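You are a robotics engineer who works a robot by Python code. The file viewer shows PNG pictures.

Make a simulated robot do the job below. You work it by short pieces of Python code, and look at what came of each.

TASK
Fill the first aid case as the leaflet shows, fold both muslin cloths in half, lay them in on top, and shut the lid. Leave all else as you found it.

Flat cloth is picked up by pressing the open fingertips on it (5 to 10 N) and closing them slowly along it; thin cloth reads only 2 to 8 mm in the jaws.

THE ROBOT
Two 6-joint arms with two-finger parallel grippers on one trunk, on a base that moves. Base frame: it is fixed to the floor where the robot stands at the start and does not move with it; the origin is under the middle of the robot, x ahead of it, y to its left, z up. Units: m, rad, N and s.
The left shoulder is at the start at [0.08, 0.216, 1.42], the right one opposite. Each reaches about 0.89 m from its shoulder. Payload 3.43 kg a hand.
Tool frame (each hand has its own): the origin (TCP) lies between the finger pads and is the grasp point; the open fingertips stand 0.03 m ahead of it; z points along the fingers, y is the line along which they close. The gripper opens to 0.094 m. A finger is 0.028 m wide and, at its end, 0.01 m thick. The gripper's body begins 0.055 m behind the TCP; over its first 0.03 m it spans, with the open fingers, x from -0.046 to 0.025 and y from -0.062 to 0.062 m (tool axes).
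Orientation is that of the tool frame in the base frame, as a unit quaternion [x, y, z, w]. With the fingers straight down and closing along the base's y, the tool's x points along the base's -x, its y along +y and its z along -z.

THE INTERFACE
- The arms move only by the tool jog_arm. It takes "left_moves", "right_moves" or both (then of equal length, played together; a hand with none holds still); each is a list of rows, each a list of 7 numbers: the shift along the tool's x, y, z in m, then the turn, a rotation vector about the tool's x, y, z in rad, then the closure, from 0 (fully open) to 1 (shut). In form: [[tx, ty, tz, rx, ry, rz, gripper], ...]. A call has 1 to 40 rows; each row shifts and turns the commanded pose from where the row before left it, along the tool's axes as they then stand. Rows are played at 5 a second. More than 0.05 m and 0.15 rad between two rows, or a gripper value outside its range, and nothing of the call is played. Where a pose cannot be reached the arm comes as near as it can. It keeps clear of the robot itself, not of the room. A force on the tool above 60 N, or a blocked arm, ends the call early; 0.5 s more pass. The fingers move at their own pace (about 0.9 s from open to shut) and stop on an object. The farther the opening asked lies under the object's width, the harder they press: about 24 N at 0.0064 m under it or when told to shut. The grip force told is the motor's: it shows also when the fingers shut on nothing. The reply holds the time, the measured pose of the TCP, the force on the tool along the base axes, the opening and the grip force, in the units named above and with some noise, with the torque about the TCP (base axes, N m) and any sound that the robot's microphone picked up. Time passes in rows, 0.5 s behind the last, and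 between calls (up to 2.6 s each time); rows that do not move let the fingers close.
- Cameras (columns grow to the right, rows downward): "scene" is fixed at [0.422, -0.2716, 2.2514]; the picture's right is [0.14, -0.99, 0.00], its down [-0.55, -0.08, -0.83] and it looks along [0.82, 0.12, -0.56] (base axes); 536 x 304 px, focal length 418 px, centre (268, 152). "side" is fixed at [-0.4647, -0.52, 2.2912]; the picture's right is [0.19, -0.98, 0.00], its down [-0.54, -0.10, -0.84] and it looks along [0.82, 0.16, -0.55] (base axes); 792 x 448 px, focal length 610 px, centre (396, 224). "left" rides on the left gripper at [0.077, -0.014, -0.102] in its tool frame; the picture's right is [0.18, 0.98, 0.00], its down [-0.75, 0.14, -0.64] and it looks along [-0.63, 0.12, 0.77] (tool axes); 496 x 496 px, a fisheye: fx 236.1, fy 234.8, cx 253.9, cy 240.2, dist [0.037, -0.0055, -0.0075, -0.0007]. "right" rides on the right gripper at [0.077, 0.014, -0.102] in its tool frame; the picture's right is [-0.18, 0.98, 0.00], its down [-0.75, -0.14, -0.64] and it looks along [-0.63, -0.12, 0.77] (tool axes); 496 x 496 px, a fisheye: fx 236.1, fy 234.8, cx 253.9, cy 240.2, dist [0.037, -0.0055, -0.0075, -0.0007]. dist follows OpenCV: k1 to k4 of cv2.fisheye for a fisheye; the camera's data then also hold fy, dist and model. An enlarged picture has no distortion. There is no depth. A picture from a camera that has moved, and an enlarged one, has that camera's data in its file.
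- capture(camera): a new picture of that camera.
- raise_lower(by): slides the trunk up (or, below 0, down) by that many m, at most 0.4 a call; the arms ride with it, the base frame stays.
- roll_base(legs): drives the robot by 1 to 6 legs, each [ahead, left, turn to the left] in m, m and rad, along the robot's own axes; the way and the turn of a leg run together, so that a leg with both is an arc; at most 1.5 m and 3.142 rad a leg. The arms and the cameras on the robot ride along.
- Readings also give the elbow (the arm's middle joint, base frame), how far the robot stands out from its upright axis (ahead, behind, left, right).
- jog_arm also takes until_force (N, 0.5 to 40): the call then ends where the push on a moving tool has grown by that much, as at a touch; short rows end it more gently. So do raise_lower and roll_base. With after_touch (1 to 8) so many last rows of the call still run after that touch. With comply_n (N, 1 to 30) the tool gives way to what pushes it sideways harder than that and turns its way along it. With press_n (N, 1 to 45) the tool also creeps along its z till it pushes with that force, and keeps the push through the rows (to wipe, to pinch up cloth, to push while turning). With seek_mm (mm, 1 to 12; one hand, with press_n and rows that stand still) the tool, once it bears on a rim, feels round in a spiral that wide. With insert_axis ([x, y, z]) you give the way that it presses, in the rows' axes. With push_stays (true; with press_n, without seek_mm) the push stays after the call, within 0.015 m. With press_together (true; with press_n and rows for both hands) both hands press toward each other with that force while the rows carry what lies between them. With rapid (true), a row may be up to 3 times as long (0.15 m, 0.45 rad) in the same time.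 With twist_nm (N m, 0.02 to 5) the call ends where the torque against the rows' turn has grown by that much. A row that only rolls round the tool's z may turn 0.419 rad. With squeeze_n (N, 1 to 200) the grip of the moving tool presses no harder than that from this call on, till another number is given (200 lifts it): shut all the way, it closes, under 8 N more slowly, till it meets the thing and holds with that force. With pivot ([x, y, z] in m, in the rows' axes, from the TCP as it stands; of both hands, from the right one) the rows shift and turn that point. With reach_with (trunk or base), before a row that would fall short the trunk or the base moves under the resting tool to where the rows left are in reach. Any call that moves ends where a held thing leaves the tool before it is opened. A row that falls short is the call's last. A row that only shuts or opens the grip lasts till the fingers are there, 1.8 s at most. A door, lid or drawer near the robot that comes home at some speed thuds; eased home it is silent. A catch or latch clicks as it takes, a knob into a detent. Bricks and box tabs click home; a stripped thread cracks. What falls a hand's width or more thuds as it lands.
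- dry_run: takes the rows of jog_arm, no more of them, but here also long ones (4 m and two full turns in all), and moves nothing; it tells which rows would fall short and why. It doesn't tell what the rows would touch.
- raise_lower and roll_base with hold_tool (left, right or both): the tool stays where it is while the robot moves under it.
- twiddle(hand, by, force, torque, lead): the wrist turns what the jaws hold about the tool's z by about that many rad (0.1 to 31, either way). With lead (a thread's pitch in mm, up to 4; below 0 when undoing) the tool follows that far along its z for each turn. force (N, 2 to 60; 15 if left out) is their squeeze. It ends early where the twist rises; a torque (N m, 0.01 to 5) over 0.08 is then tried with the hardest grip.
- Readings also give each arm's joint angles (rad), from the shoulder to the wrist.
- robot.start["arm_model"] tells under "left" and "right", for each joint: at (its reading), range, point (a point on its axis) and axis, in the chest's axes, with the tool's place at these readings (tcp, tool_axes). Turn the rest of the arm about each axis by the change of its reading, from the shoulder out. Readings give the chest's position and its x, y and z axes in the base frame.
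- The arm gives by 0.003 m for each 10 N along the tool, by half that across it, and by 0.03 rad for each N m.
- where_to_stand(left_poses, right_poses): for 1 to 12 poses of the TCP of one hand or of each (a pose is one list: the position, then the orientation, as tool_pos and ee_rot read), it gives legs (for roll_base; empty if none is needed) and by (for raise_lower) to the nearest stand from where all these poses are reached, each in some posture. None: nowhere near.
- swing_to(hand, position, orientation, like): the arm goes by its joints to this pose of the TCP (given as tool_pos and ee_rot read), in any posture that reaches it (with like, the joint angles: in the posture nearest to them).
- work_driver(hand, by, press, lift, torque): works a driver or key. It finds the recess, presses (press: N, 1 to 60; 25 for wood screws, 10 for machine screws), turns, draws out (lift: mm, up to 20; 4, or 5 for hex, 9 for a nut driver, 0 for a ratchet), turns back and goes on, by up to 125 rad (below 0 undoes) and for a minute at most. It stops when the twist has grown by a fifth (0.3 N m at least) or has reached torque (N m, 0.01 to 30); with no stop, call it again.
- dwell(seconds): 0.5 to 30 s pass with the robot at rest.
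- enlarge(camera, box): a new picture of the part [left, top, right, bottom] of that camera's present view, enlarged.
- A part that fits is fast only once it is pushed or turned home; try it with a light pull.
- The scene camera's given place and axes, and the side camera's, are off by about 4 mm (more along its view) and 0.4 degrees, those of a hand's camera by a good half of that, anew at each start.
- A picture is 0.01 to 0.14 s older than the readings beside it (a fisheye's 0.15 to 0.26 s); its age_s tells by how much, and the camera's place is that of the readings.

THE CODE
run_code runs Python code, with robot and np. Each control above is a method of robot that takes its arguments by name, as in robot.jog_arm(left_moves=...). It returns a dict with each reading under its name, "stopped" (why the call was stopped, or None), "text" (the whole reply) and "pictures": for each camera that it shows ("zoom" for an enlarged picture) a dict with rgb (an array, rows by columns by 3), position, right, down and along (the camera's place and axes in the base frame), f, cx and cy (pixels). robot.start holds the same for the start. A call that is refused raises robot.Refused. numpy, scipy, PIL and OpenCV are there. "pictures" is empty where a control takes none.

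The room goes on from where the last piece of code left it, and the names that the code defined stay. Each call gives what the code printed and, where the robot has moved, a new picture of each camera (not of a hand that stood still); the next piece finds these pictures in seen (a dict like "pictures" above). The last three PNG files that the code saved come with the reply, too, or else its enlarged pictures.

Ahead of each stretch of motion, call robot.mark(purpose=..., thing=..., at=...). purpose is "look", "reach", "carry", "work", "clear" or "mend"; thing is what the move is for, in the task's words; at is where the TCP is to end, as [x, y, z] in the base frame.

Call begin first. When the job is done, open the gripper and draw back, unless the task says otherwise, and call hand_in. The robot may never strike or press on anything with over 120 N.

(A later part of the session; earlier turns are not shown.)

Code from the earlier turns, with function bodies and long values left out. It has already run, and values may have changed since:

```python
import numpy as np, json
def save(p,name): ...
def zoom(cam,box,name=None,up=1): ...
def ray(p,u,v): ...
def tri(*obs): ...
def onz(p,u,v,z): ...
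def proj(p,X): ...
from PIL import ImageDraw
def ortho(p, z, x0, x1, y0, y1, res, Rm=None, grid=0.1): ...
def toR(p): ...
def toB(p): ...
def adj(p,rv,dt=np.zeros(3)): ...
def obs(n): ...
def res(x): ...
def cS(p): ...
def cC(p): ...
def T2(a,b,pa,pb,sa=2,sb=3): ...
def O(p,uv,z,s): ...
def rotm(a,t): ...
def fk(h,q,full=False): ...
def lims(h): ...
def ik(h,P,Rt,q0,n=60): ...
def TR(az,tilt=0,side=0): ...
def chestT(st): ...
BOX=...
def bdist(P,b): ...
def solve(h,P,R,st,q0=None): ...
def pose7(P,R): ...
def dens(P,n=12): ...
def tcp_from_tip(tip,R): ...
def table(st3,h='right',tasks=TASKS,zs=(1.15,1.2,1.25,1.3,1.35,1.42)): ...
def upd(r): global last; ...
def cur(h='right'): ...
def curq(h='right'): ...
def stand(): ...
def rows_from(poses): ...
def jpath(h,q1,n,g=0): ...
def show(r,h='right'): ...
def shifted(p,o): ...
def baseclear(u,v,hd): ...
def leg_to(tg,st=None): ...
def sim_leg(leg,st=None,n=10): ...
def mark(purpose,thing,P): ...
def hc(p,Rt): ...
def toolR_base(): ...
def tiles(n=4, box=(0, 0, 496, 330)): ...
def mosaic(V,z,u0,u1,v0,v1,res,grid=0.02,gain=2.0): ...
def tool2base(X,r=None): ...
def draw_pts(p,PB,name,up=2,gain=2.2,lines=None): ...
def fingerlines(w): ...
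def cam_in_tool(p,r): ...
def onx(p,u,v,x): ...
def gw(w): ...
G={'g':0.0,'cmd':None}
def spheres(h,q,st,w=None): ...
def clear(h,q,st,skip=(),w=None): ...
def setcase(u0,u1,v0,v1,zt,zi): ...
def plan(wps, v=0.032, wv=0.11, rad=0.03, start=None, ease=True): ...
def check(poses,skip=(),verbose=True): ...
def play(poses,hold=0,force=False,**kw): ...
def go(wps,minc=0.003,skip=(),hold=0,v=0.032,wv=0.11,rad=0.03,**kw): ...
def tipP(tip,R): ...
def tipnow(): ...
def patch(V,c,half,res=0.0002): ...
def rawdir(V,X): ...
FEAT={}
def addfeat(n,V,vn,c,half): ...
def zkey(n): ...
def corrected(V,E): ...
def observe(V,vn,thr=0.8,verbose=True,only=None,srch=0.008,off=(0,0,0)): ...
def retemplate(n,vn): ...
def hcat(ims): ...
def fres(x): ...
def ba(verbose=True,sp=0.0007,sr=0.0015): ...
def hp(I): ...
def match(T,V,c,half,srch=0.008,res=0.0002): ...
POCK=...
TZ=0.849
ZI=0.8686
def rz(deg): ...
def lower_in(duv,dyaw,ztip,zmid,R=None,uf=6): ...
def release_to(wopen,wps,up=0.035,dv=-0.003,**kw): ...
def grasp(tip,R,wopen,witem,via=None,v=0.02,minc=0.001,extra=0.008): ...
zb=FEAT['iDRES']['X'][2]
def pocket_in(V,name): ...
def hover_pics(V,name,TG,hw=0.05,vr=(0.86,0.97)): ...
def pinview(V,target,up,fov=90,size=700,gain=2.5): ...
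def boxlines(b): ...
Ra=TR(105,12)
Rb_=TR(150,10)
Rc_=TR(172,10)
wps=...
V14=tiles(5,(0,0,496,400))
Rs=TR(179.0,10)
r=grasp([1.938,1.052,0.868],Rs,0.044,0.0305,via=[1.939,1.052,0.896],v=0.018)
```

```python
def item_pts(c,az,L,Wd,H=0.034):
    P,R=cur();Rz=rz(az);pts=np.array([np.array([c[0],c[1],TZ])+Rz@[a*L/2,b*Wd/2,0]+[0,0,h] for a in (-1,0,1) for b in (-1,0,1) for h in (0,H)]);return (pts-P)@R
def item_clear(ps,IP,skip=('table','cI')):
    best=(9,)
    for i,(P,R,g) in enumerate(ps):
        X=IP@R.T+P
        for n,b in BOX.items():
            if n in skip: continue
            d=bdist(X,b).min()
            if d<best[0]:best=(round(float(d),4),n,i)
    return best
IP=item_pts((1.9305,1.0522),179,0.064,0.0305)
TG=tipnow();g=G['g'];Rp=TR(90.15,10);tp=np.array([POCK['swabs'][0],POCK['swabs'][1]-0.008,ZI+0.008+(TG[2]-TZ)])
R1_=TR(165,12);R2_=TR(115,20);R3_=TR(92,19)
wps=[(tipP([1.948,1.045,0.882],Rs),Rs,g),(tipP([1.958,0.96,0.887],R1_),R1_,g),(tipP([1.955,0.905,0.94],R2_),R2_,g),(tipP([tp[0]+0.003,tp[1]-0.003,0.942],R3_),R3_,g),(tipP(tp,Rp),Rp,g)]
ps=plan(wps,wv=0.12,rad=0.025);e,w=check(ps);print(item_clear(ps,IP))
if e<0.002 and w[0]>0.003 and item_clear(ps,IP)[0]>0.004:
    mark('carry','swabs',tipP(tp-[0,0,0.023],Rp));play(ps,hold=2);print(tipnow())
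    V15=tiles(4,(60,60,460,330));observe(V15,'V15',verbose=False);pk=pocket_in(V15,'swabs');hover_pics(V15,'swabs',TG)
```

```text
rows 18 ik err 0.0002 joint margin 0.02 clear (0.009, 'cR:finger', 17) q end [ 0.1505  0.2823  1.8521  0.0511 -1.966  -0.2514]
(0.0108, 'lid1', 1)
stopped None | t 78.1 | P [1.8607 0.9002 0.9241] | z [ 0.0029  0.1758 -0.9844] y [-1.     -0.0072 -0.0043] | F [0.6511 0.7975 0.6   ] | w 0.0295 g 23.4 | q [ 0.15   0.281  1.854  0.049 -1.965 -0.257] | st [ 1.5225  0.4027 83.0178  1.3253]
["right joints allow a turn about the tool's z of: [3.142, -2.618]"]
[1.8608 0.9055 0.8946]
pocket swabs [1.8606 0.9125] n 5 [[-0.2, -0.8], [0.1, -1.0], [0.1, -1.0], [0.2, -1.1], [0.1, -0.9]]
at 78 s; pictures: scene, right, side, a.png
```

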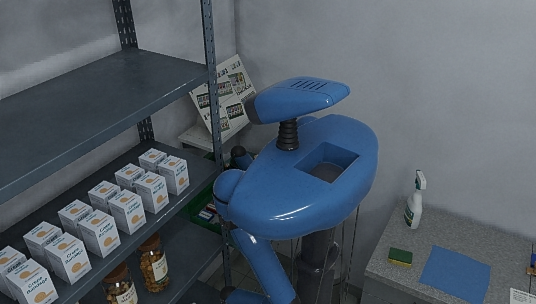

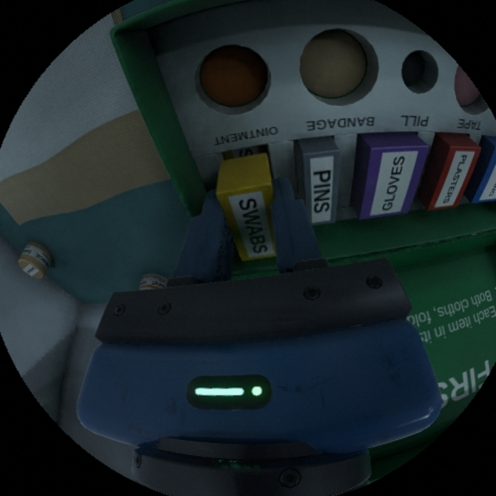

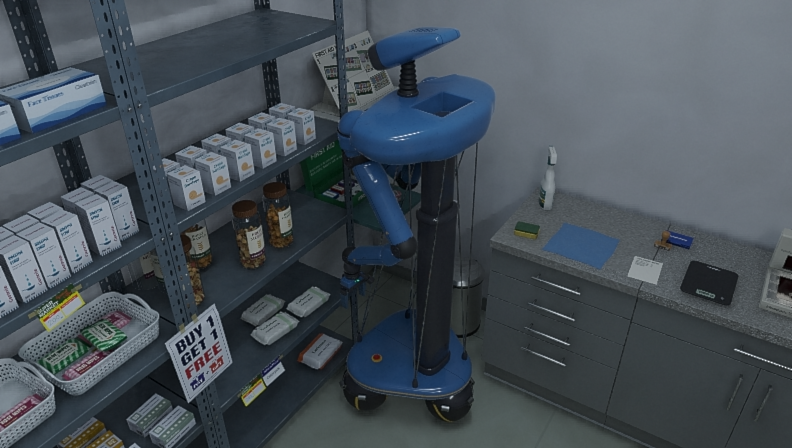

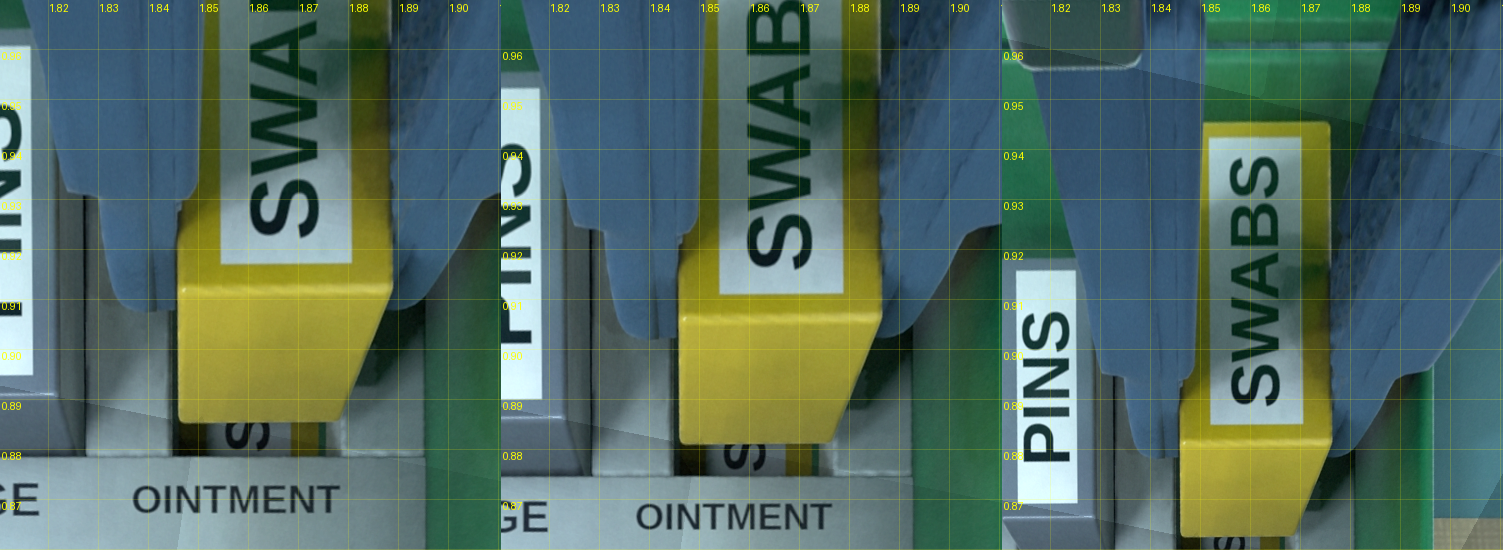

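```python
r=lower_in((0.0,-0.0012),-0.2,0.8725,0.890)
if r['stopped'] is None and abs(tipnow()[2]-0.8725)<0.002:
    Ro=TR(72,20);mark('reach','ointment',tipP([2.022,1.051,0.869],Ro))
    P,R=cur();g1=gw(0.0345);G['held']=0
    ps=[(P,R,G['g']),(P+[-0.0004,0,0],R,g1)]
    Ra=TR(88,17);Rb_=TR(76,20)
    ps2=plan([(P+[-0.0006,0,0.018],R,g1),(tipP([1.862,0.90,0.935],Ra),Ra,g1),(tipP([1.96,0.915,0.935],Rb_),Rb_,gw(0.05)),(tipP([2.012,1.02,0.895],Ro),Ro,gw(0.056))],start=ps[-1],rad=0.025)
    e,w=check(ps2[1:],skip=('cI',))
    if e<0.002 and w[0]>0.001:
        r=play(ps+ps2[1:],hold=2)
        V16=tiles(5,(0,0,496,400));observe(V16,'V16');VE=ba();zb=FEAT['iOINT']['X'][2]
        mosaic(V16,zb,1.96,2.08,1.0,1.1,0.000125,grid=0.01,gain=3).save('a.png')
```

```text
rows 6 ik err 0.0000 joint margin 0.04 clear (0.001, 'cI:finger', 6) q end [ 0.1503  0.2533  1.8177  0.0463 -1.8996 -0.2576]
stopped None | t 79.7 | P [1.8616 0.8987 0.9028] | z [ 0.0029  0.1758 -0.9844] y [-1.     -0.0072 -0.0043] | F [0.0764 1.4297 0.5   ] | w 0.0295 g 23.2 | q [ 0.154  0.253  1.82   0.049 -1.904 -0.262] | st [ 1.5226  0.4028 83.0178  1.3253]
["right joints allow a turn about the tool's z of: [3.142, -2.618]"]
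tip [1.8617 0.904  0.8733] aim [1.8608 0.9043 0.8725]
rows 10 ik err 0.0000 joint margin 0.04 clear (0.002, 'cR:finger', 0) q end [ 0.3366  0.5898  1.3203  0.0491 -1.5646 -0.1361]
stopped None | t 83.1 | P [2.0091 1.01   0.9221] | z [ 0.1012  0.3238 -0.9407] y [-0.9509  0.3094  0.0042] | F [-0.3527  0.0748  0.9   ] | w 0.0557 g 0.0 | q [ 0.339  0.59   1.318  0.054 -1.566 -0.136] | st [ 1.5226  0.4028 83.0178  1.3253]
["right joints allow a turn about the tool's z of: [3.142, -2.793]"]
   V16 iBAND [2.4 0.9] 0.8
HC [-0.0068  0.002   0.0035 -0.001   0.0009  0.0003] z {'box': 0.8832, 'iBAND': 0.8829, 'iOINT': 0.8834, 'iPILL': 0.883, 'iSALV': 0.8831, 'iTAPE': 0.8832, 'ins': 0.8693} rms 0.14
  V11 [-0.  -0.6 -0.3] [0.7 0.1 0.5]
  V12 [0.7 1.3 0. ] [ 0.  -0.2  0.1]
  V13 [ 0.1  0.3 -0.1] [ 0.  -0.1  0.2]
  V14 [-0.5  0.2 -0.4] [0.5 0.4 0.1]
  V15 [ 0.1  0.6 -0.5] [-0.2 -0.3  0.2]
  V16 [ 0.1  0.7 -0.1] [-0.2 -0.2 -0.6]
at 83 s; pictures: scene, right, side, a.png
```

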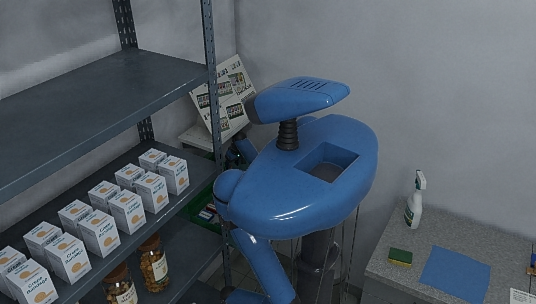

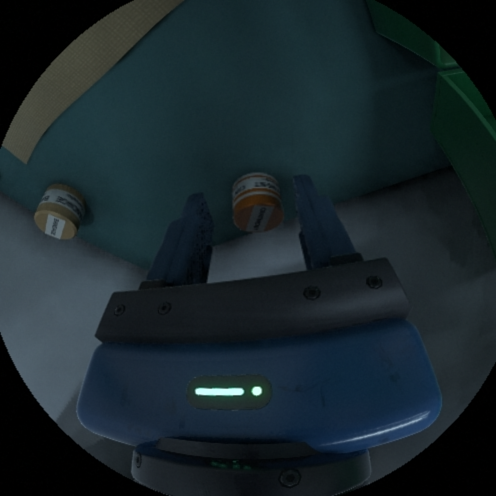

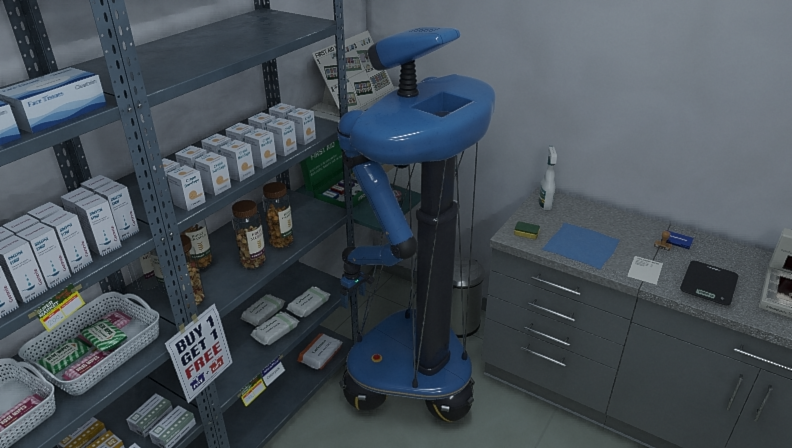

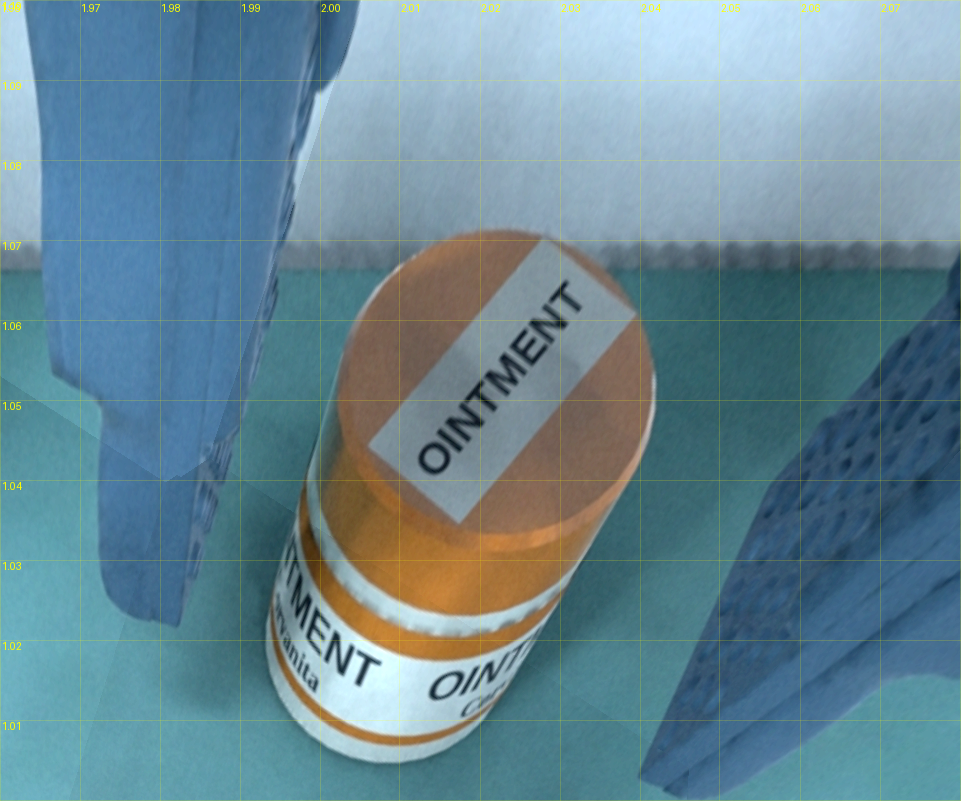

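```python
Ro=TR(72,20)
r=grasp([2.0225,1.052,0.869],Ro,0.056,0.040,via=[2.0205,1.046,0.884],v=0.015)
FEAT['iOINT']['live']=False
def round_pics(V,name,TG,rad_,pk,H=0.034):
    ims=[];res=0.00016;u0,u1,v0,v1=pk[0]-0.04,pk[0]+0.04,pk[1]-0.04,pk[1]+0.04
    for z_,rr in ((ZI,rad_+0.0015),(tipnow()[2]-(TG[2]-TZ),rad_),(tipnow()[2]-(TG[2]-TZ)+H,rad_)):
        im=mosaic(V,z_,u0,u1,v0,v1,res,grid=0.01,gain=2.6);d=ImageDraw.Draw(im);c=0.04/res;d.ellipse([c-rr/res,c-rr/res,c+rr/res,c+rr/res],outline=(255,0,0));d.line([c-8,c,c+8,c],fill=(255,0,0));d.line([c,c-8,c,c+8],fill=(255,0,0));ims.append(im)
    hcat(ims).save('a.png')
def carry_round(name,thing,wps,rad_,tilt,IP,dv=0.0):
    global TG,pk,VH
    TG=tipnow();g=G['g'];Rp=TR(90,tilt);tp=np.array([POCK[name][0],POCK[name][1]-0.0008+dv,ZI+0.008+(TG[2]-TZ)])
    Rq=TR(90,tilt+3)
    ps=plan([(tipP(t,R),R,g) for t,R in wps]+[(tipP([tp[0]+0.003,tp[1],0.942],Rq),Rq,g),(tipP(tp,Rp),Rp,g)],wv=0.12,rad=0.025);e,w=check(ps);ic=item_clear(ps,IP);print(ic)
    if e>0.002 or w[0]<0.002 or ic[0]<0.004: print('NOT PLAYED');return None
    mark('carry',thing,tipP(tp-[0,0,0.022],Rp));r=play(ps,hold=2);print(tipnow())
    VH=tiles(4,(60,60,460,330));observe(VH,'H'+name,verbose=False);pk=pocket_in(VH,name);round_pics(VH,name,TG,rad_,pk);return r
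if r and r['stopped'] is None and 0.035<r['right_width']<0.042:
    IP=item_pts((2.0225,1.052),72,0.036,0.036)
    carry_round('oint','ointment',[([2.018,1.04,0.886],Ro),([1.965,0.90,0.942],TR(82,22))],0.020,20,IP)
```

```text
rows 6 ik err 0.0001 joint margin 0.44 clear (0.031, 'ledge:fore', 0) q end [ 0.3284  0.6868  1.0658  0.047  -1.4068 -0.1358]
stopped None | t 85.8 | P [2.0192 1.042  0.8972] | z [ 0.1065  0.3268 -0.9391] y [-0.9509  0.3094 -0.0002] | F [ 0.3897 -0.1677  1.7   ] | w 0.0389 g 22.5 | q [ 0.328  0.684  1.072  0.047 -1.408 -0.134] | st [ 1.5224  0.4028 83.0178  1.3253]
["right joints allow a turn about the tool's z of: [3.142, -2.793]"]
tip [2.0223 1.0518 0.869 ]
rows 13 ik err 0.0002 joint margin 0.06 clear (0.008, 'cR:finger', 12) q end [ 0.2343  0.0033  2.1866  0.1246 -1.8592 -0.3009]
(0.015, 'cR', 10)
stopped None | t 89.0 | P [1.857  0.8246 0.925 ] | z [-0.0013  0.3414 -0.9399] y [-1.      0.0019  0.0021] | F [-0.559 -1.299  0.9  ] | w 0.0386 g 23.8 | q [ 0.234  0.005  2.187  0.126 -1.862 -0.297] | st [ 1.5225  0.4028 83.0178  1.3253]
["right joints allow a turn about the tool's z of: [3.142, -2.618]"]
[1.857  0.8348 0.8968]
pocket oint [1.8568 0.8346] n 5 [[-0.9, -0.4], [-0.8, -0.3], [-0.4, -0.6], [-0.3, -0.6], [-0.5, -0.5]]
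at 89 s; pictures: scene, right, side, a.png
```

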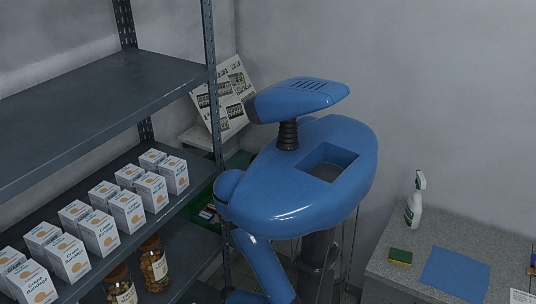

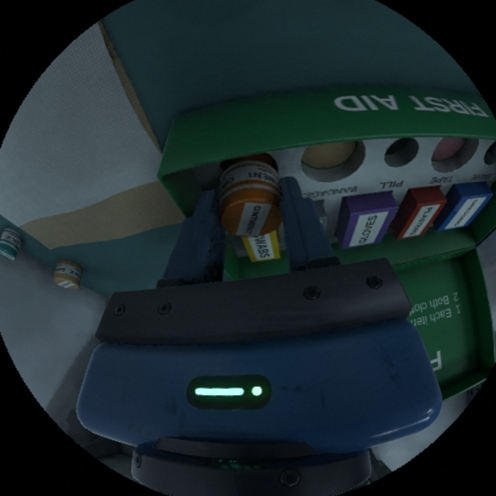

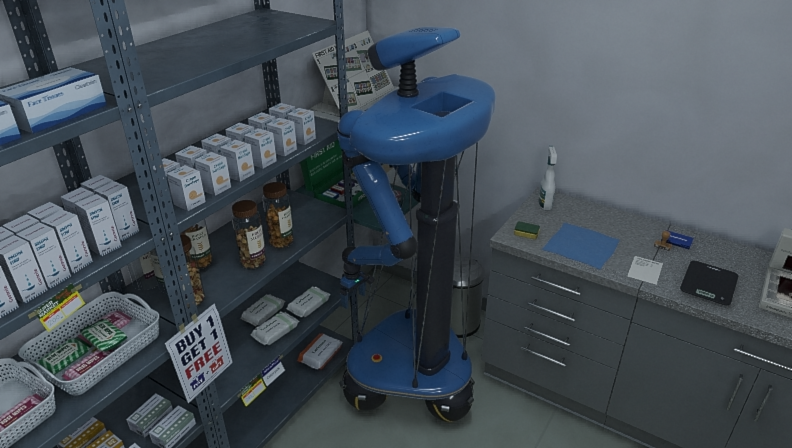

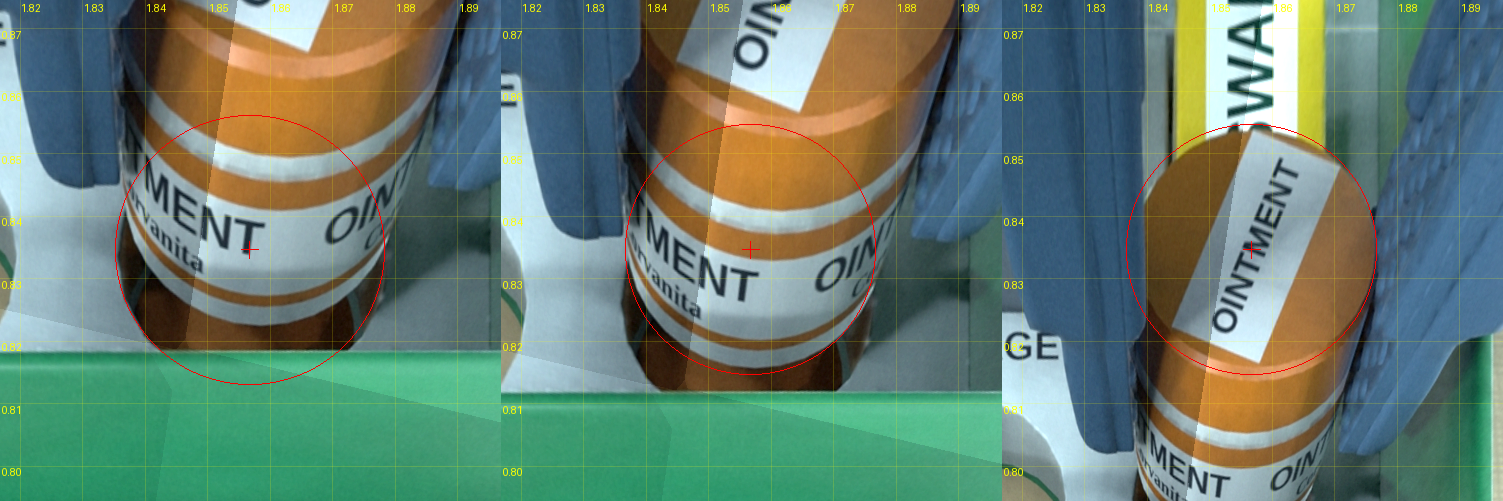

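```python
def leave(wopen,du,wps,wv=0.12,minc=0.001):
    P,R=cur();g1=gw(wopen);G['held']=0;ps=[(P,R,G['g']),(P+[du,0,0],R,g1)]
    ps2=plan([(P+[du,-0.002,0.02],R,g1)]+[(tipP(t,R_),R_,gw(w_)) for t,R_,w_ in wps],start=ps[-1],rad=0.025,wv=wv)
    e,w=check(ps2[1:],skip=('cI',))
    if e>0.002 or w[0]<minc: print('NOT PLAYED');return None
    return play(ps+ps2[1:],hold=2)
def look_item(vn,n,c,hw=0.06):
    global VL
    VL=tiles(5,(0,0,496,400));observe(VL,vn);ba(False)
    im=mosaic(VL,FEAT[n]['X'][2],c[0]-hw,c[0]+hw,c[1]-hw,c[1]+hw,0.000125,grid=0.01,gain=2.6);im.save('a.png');print('origin',c[0]-hw,c[1]+hw,'z',FEAT[n]['X'][2])
r=lower_in((-0.0006,-0.0006),0.0,0.875,0.892)
if r['stopped'] is None and abs(tipnow()[2]-0.875)<0.002:
    Rb1=TR(35,20);mark('reach','bandage',tipP([2.178,0.9525,0.869],Rb1))
    r=leave(0.0435,-0.0005,[([1.858,0.828,0.935],TR(88,23),0.044),([1.98,0.85,0.935],TR(60,23),0.056),([2.155,0.936,0.897],Rb1,0.062)])
    if r: look_item('V17','iBAND',(2.18,0.95))
```

```text
rows 6 ik err 0.0000 joint margin 0.15 clear (0.002, 'cI:finger', 6) q end [ 0.2325 -0.0258  2.1436  0.1228 -1.7885 -0.3057]
stopped None | t 90.8 | P [1.8565 0.8239 0.9034] | z [-0.0029  0.3424 -0.9395] y [-1.      0.0016  0.0037] | F [-0.3897  0.1677  0.7   ] | w 0.0386 g 23.4 | q [ 0.234 -0.026  2.145  0.124 -1.791 -0.305] | st [ 1.5225  0.4028 83.0178  1.3253]
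["right joints allow a turn about the tool's z of: [3.316, -2.618]"]
tip [1.8564 0.8341 0.8752] aim [1.8564 0.8342 0.875 ]
rows 14 ik err 0.0000 joint margin 0.09 clear (0.001, 'cR:finger', 0) q end [ 0.5466  0.6193  1.2749 -0.0986 -1.559   0.2759]
stopped None | t 95.0 | P [2.146  0.93   0.9269] | z [ 0.2854  0.1925 -0.9389] y [-0.5744  0.8185 -0.0068] | F [-0.892  -0.4629 -0.2   ] | w 0.0626 g 0.0 | q [ 0.545  0.618  1.283 -0.105 -1.566  0.274] | st [ 1.5226  0.4028 83.0178  1.3253]
["right joints allow a turn about the tool's z of: [2.618, -3.142]"]
   V17 iSALV [ 1.  -1.1] 0.81
   V17 iPILL [ 0.8 -1.5] 0.92
origin 2.12 1.01 z 0.883045228144948
at 95 s; pictures: scene, right, side, a.png
```

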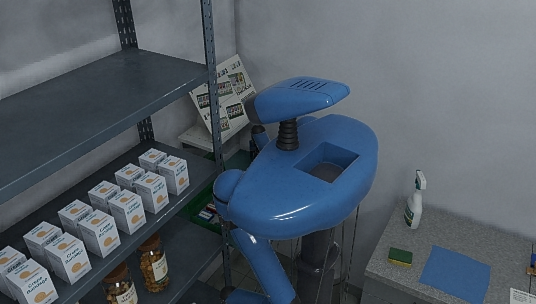

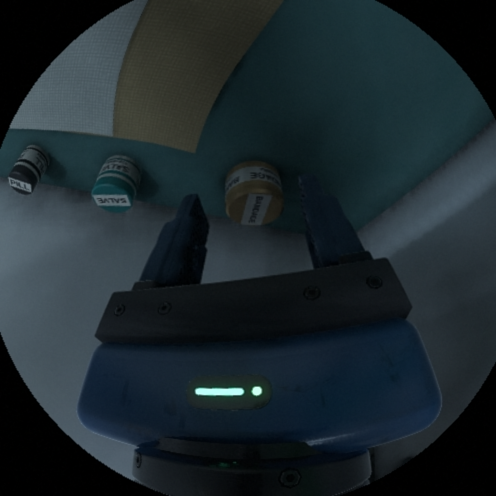

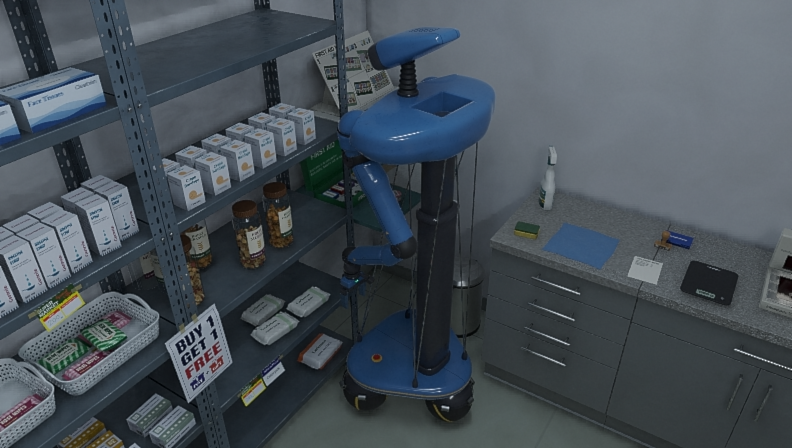

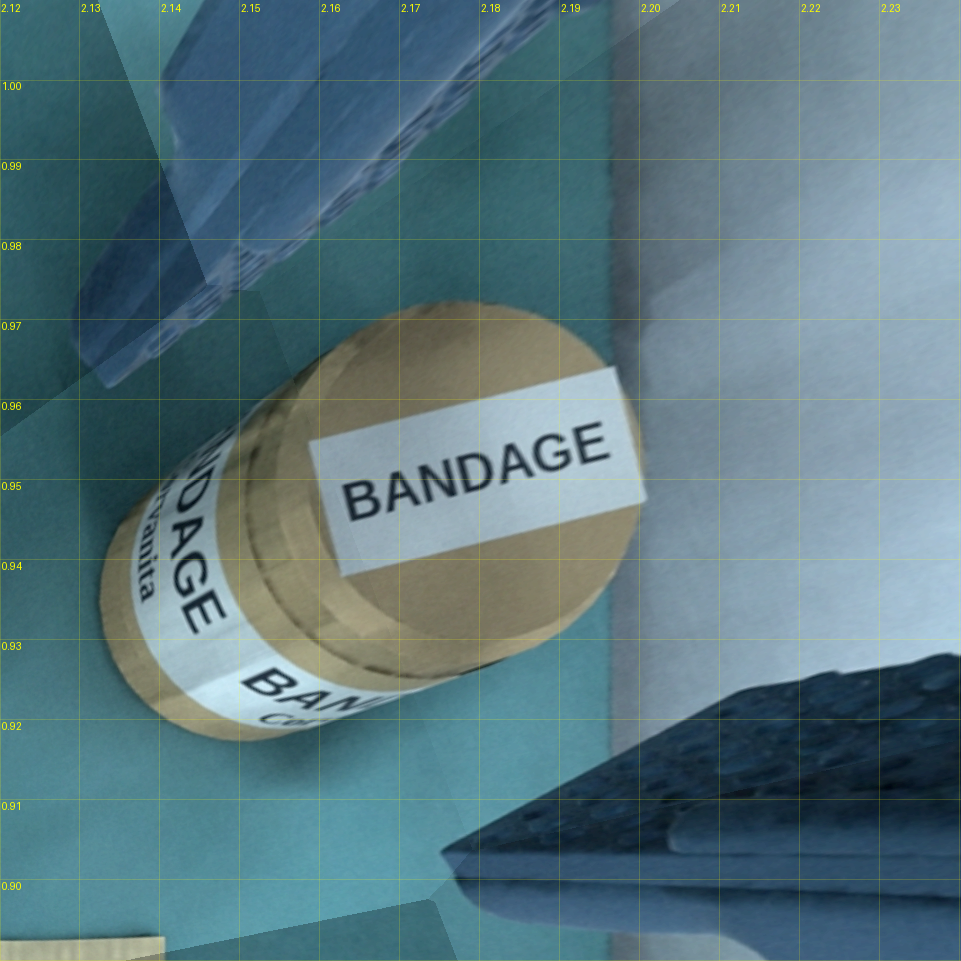

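```python
mosaic(VL,0.883,2.15,2.25,0.73,0.88,0.00016,grid=0.01,gain=2.6).save('b.png')
r=grasp([2.1793,0.951,0.869],Rb1,0.062,0.046,via=[2.174,0.9473,0.884],v=0.015)
FEAT['iBAND']['live']=False
if r and r['stopped'] is None and 0.041<r['right_width']<0.048:
    IP=item_pts((2.1793,0.951),35,0.042,0.042)
    carry_round('band','bandage',[([2.168,0.943,0.89],Rb1),([1.98,0.86,0.942],TR(68,23))],0.023,20,IP)
```

```text
rows 5 ik err 0.0001 joint margin 0.44 clear (0.027, 'wallu:finger', 5) q end [ 0.5633  0.6967  1.0477 -0.0943 -1.4083  0.2741]
stopped None | t 97.9 | P [2.1708 0.9447 0.8976] | z [ 0.2825  0.1943 -0.9394] y [-0.5702  0.8215 -0.0016] | F [0.4283 0.8164 0.1   ] | w 0.042 g 13.6 | q [ 0.562  0.695  1.054 -0.098 -1.41   0.279] | st [ 1.5225  0.4028 83.0178  1.3253]
["right joints allow a turn about the tool's z of: [2.618, -3.142]"]
tip [2.1793 0.9506 0.8694]
rows 17 ik err 0.0001 joint margin 0.06 clear (0.021, 'cF:finger', 17) q end [ 0.0402 -0.039   2.2349  0.0574 -1.8508 -0.1367]
(0.0147, 'cR', 11)
stopped None | t 101.8 | P [1.7951 0.8238 0.9245] | z [-0.0031  0.3427 -0.9395] y [-1.      0.0005  0.0035] | F [ 0.6676 -0.5952  0.7   ] | w 0.042 g 13.4 | q [ 0.044 -0.04   2.234  0.061 -1.85  -0.136] | st [ 1.5224  0.4028 83.0178  1.3253]
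["right joints allow a turn about the tool's z of: [3.142, -2.793]"]
[1.795  0.8341 0.8963]
pocket band [1.7945 0.8352] n 3 [[-1.4, 0.5], [-0.7, 0.3], [-0.2, 0.1]]
at 102 s; pictures: scene, right, side, b.png, a.png
```

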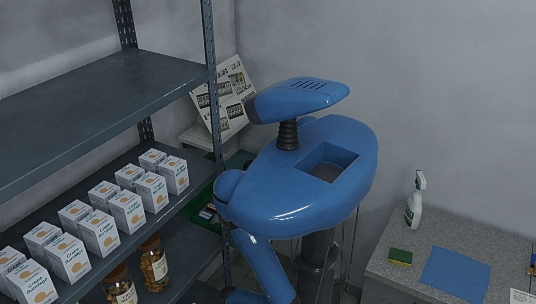

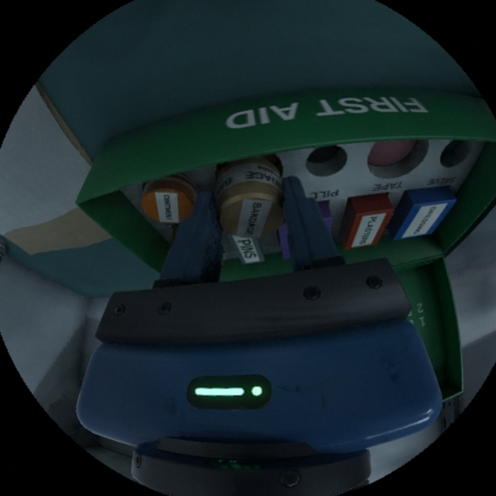

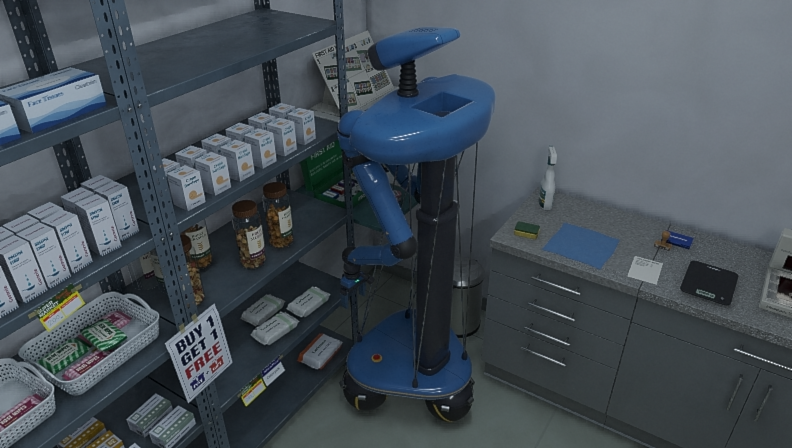

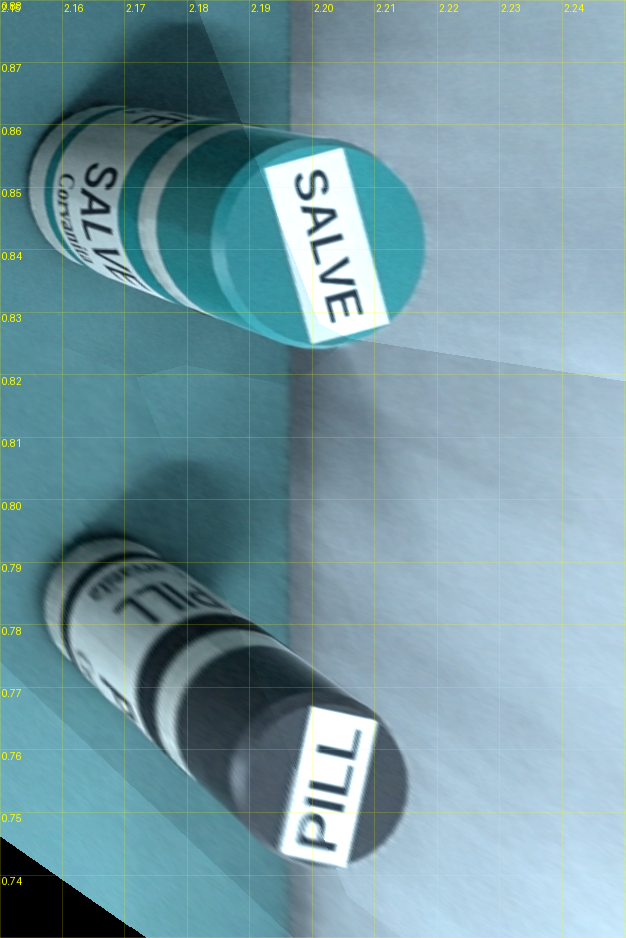

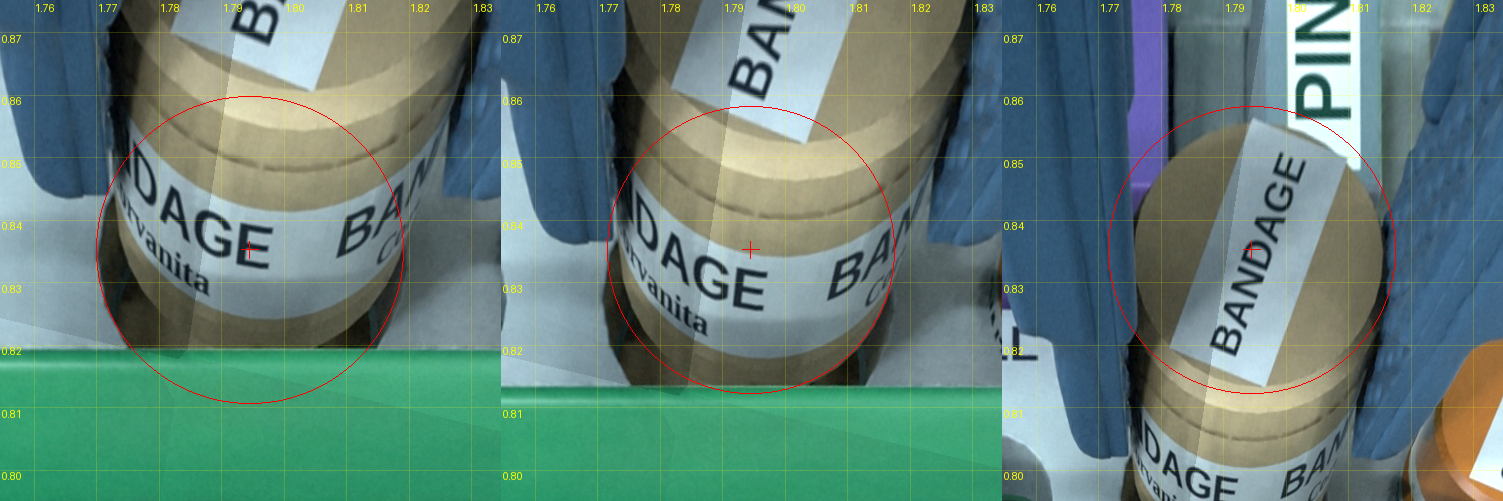

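```python
r=lower_in((-0.0007,0.0003),0.0,0.875,0.892)
def leave_and_grasp(wopen,du,wps,witem,wv=0.12):
    P,R=cur();g1=gw(wopen);G['held']=0;ps=[(P,R,G['g']),(P+[du,0,0],R,g1)]
    ps2=plan([(P+[du,-0.002,0.02],R,g1)]+[(tipP(t,R_),R_,gw(w_)) for t,R_,w_ in wps],start=ps[-1],rad=0.025,wv=wv)
    e,w=check(ps2[1:],skip=('cI',))
    if e>0.002 or w[0]<0.001: print('NOT PLAYED');return None
    ps=ps+ps2[1:];ps+=[ps[-1],(ps[-1][0],ps[-1][1],gw(witem-0.008))];r=play(ps,hold=1);G['held']=r['right_width'];print('tip',tipnow());return r
if r['stopped'] is None and abs(tipnow()[2]-0.875)<0.002:
    Rl=TR(12,20);mark('reach','pill jar',tipP([2.2022,0.754,0.869],Rl))
    r=leave_and_grasp(0.050,0,[([1.797,0.828,0.935],TR(88,23),0.05),([1.98,0.79,0.935],TR(55,23),0.05),([2.17,0.747,0.90],Rl,0.046),([2.1965,0.7528,0.883],Rl,0.046),([2.2022,0.754,0.869],Rl,0.046)],0.028)
    FEAT['iPILL']['live']=False
```

```text
rows 6 ik err 0.0000 joint margin 0.16 clear (0.001, 'cI:finger', 6) q end [ 0.0405 -0.0686  2.1889  0.0597 -1.7751 -0.1389]
stopped None | t 103.4 | P [1.7945 0.8244 0.9037] | z [-0.0031  0.3427 -0.9395] y [-1.      0.0005  0.0035] | F [-1.0943  0.8558 -0.5   ] | w 0.042 g 13.6 | q [ 0.04  -0.068  2.19   0.059 -1.778 -0.14 ] | st [ 1.5225  0.4027 83.0178  1.3253]
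["right joints allow a turn about the tool's z of: [3.142, -2.793]"]
tip [1.7944 0.8346 0.8755] aim [1.7943 0.8344 0.875 ]
rows 17 ik err 0.0001 joint margin 0.09 clear (0.018, 'cF:finger', 0) q end [ 0.8076  0.3649  1.6059 -0.1443 -1.6508  0.397 ]
stopped None | t 109.2 | P [2.1921 0.7523 0.8983] | z [ 0.3388  0.0699 -0.9382] y [-0.2082  0.9781 -0.0023] | F [ 0.2984  0.8723 -0.2   ] | w 0.0269 g 23.9 | q [ 0.806  0.363  1.611 -0.147 -1.651  0.396] | st [ 1.5227  0.4029 83.0178  1.3253]
["right joints allow a turn about the tool's z of: [2.618, -3.316]"]
tip [2.2023 0.7544 0.8702]
at 109 s; pictures: scene, right, side
```

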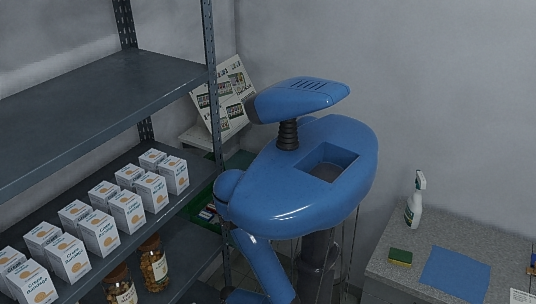

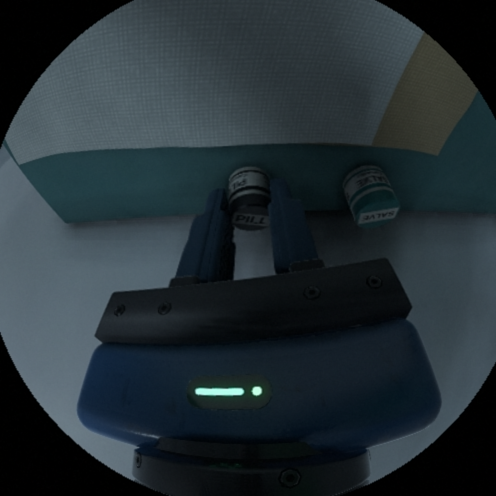

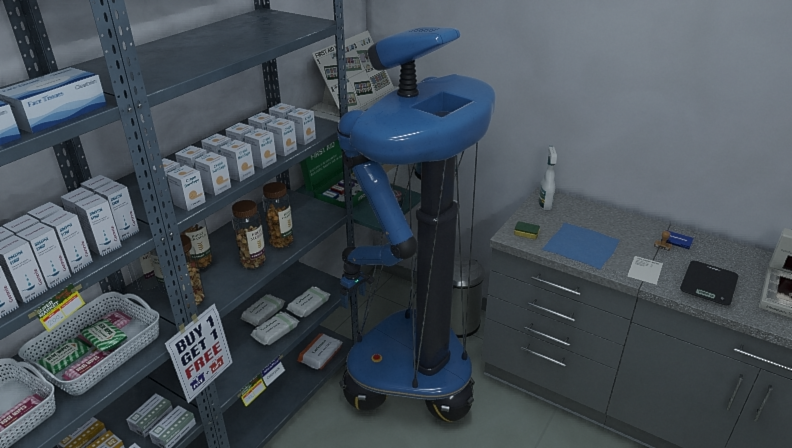

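```python
V18=tiles(5,(0,0,496,330))
IP=item_pts((2.2022,0.754),12,0.026,0.026)
r=carry_round('pill','pill jar',[([2.188,0.752,0.893],Rl),([1.98,0.80,0.942],TR(62,24))],0.014,20,IP)
```

```text
rows 19 ik err 0.0001 joint margin 0.07 clear (0.021, 'wallu:finger', 0) q end [-0.1485 -0.0492  2.2485 -0.0094 -1.8505  0.0224]
(0.0141, 'cR', 12)
stopped None | t 113.5 | P [1.7384 0.8234 0.9268] | z [-0.0034  0.3425 -0.9395] y [-1.     -0.0011  0.0032] | F [ 0.6487 -0.818   0.8   ] | w 0.0269 g 23.6 | q [-0.147 -0.051  2.253 -0.005 -1.852  0.021] | st [ 1.5224  0.403  83.0178  1.3253]
["right joints allow a turn about the tool's z of: [2.967, -2.967]"]
[1.7383 0.8337 0.8986]
pocket pill [1.7377 0.8346] n 2 [[-1.2, 0.0], [-0.7, -0.1]]
at 114 s; pictures: scene, right, side, a.png
```

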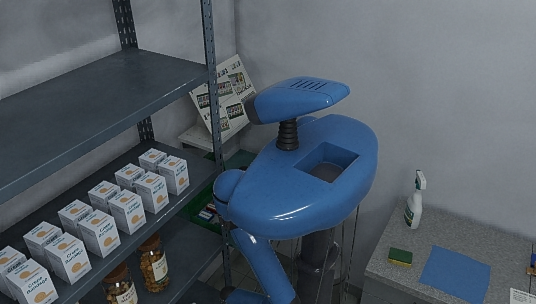

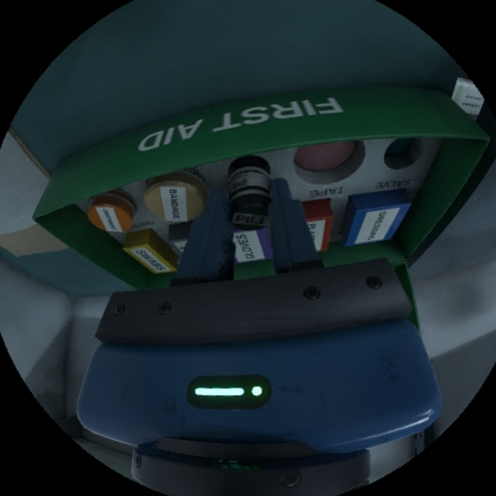

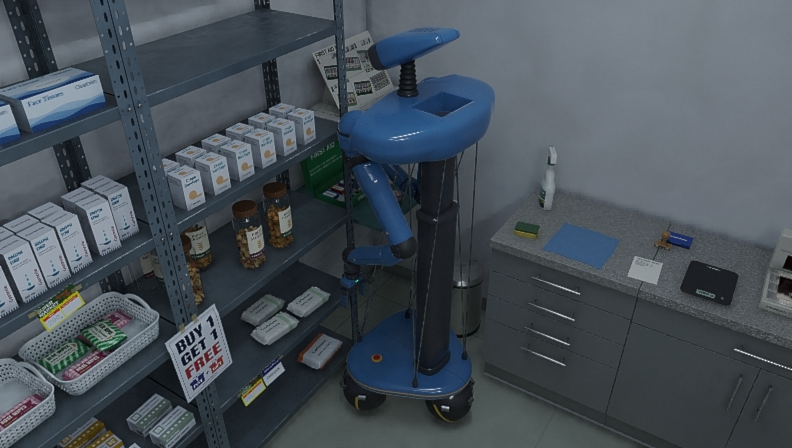

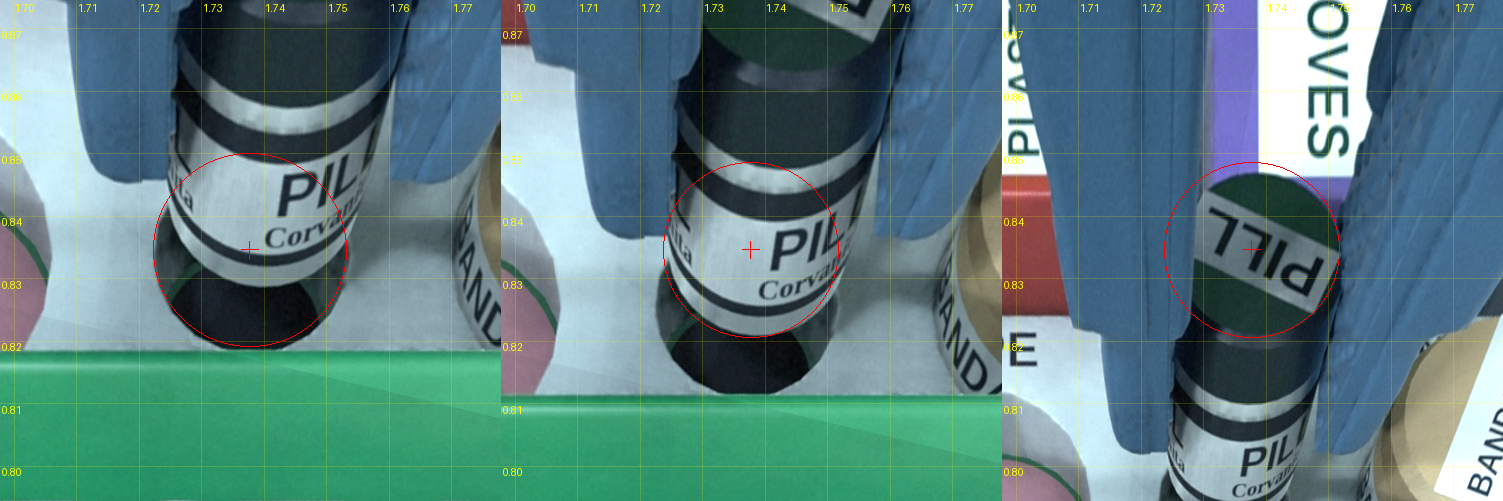

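```python
r=lower_in((-0.0005,0.0),0.0,0.875,0.893)
if r['stopped'] is None and abs(tipnow()[2]-0.875)<0.002:
    Rl=TR(15,20);mark('reach','salve',tipP([2.202,0.8408,0.869],Rl))
    r=leave_and_grasp(0.034,0,[([1.74,0.828,0.935],TR(88,24),0.034),([1.98,0.82,0.935],TR(55,23),0.05),([2.17,0.832,0.90],Rl,0.05),([2.1965,0.8393,0.883],Rl,0.05),([2.202,0.8408,0.8685],Rl,0.05)],0.033)
    FEAT['iSALV']['live']=False
    if r and r['stopped'] is None and 0.029<r['right_width']<0.035:
        V19=tiles(5,(0,0,496,330))
        IP=item_pts((2.202,0.8408),15,0.030,0.030)
        POCK['salve']=(1.617,0.8345)
        r=carry_round('salve','salve',[([2.188,0.837,0.893],Rl),([1.98,0.825,0.942],TR(62,24)),([1.72,0.833,0.942],TR(90,24))],0.0168,20,IP)
```

```text
rows 6 ik err 0.0000 joint margin 0.15 clear (0.002, 'cI:finger', 6) q end [-0.1474 -0.0815  2.2023 -0.0054 -1.7715  0.0229]
stopped None | t 115.1 | P [1.7378 0.8236 0.9033] | z [-0.0023  0.344  -0.939 ] y [-1.     -0.0009  0.0021] | F [-0.3165 -0.5566  1.3   ] | w 0.0269 g 23.2 | q [-0.148 -0.082  2.203 -0.007 -1.772  0.024] | st [ 1.5226  0.4028 83.0178  1.3253]
["right joints allow a turn about the tool's z of: [2.967, -2.967]"]
tip [1.7377 0.8339 0.8751] aim [1.7378 0.8337 0.875 ]
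rows 18 ik err 0.0002 joint margin 0.10 clear (0.017, 'cF:finger', 0) q end [ 0.6821  0.5159  1.3619 -0.1664 -1.5696  0.4793]
stopped None | t 120.9 | P [2.1923 0.8375 0.8972] | z [ 0.328   0.0876 -0.9406] y [-0.2563  0.9666  0.0006] | F [-0.5755  0.0937  0.1   ] | w 0.0329 g 19.4 | q [ 0.684  0.517  1.365 -0.166 -1.574  0.48 ] | st [ 1.5226  0.4029 83.0228  1.3253]
["right joints allow a turn about the tool's z of: [2.443, -3.491]"]
tip [2.2022 0.8401 0.869 ]
rows 23 ik err 0.0001 joint margin 0.06 clear (0.008, 'cL:finger', 23) q end [-0.5318  0.0187  2.1687 -0.1426 -1.8627  0.3466]
(0.015, 'cR', 11)
stopped None | t 126.0 | P [1.6174 0.8228 0.9222] | z [-0.0011  0.3431 -0.9393] y [-1.     -0.0034 -0.    ] | F [-1.4306 -0.4621  0.3   ] | w 0.0329 g 19.5 | q [-0.531  0.014  2.168 -0.141 -1.855  0.346] | st [ 1.5224  0.4029 83.0228  1.3253]
["right joints allow a turn about the tool's z of: [2.618, -3.316]"]
[1.6174 0.8331 0.894 ]
pocket salve [1.6179 0.8343] n 2 [[1.0, -0.3], [0.8, -0.1]]
at 126 s; pictures: scene, right, side, a.png
```

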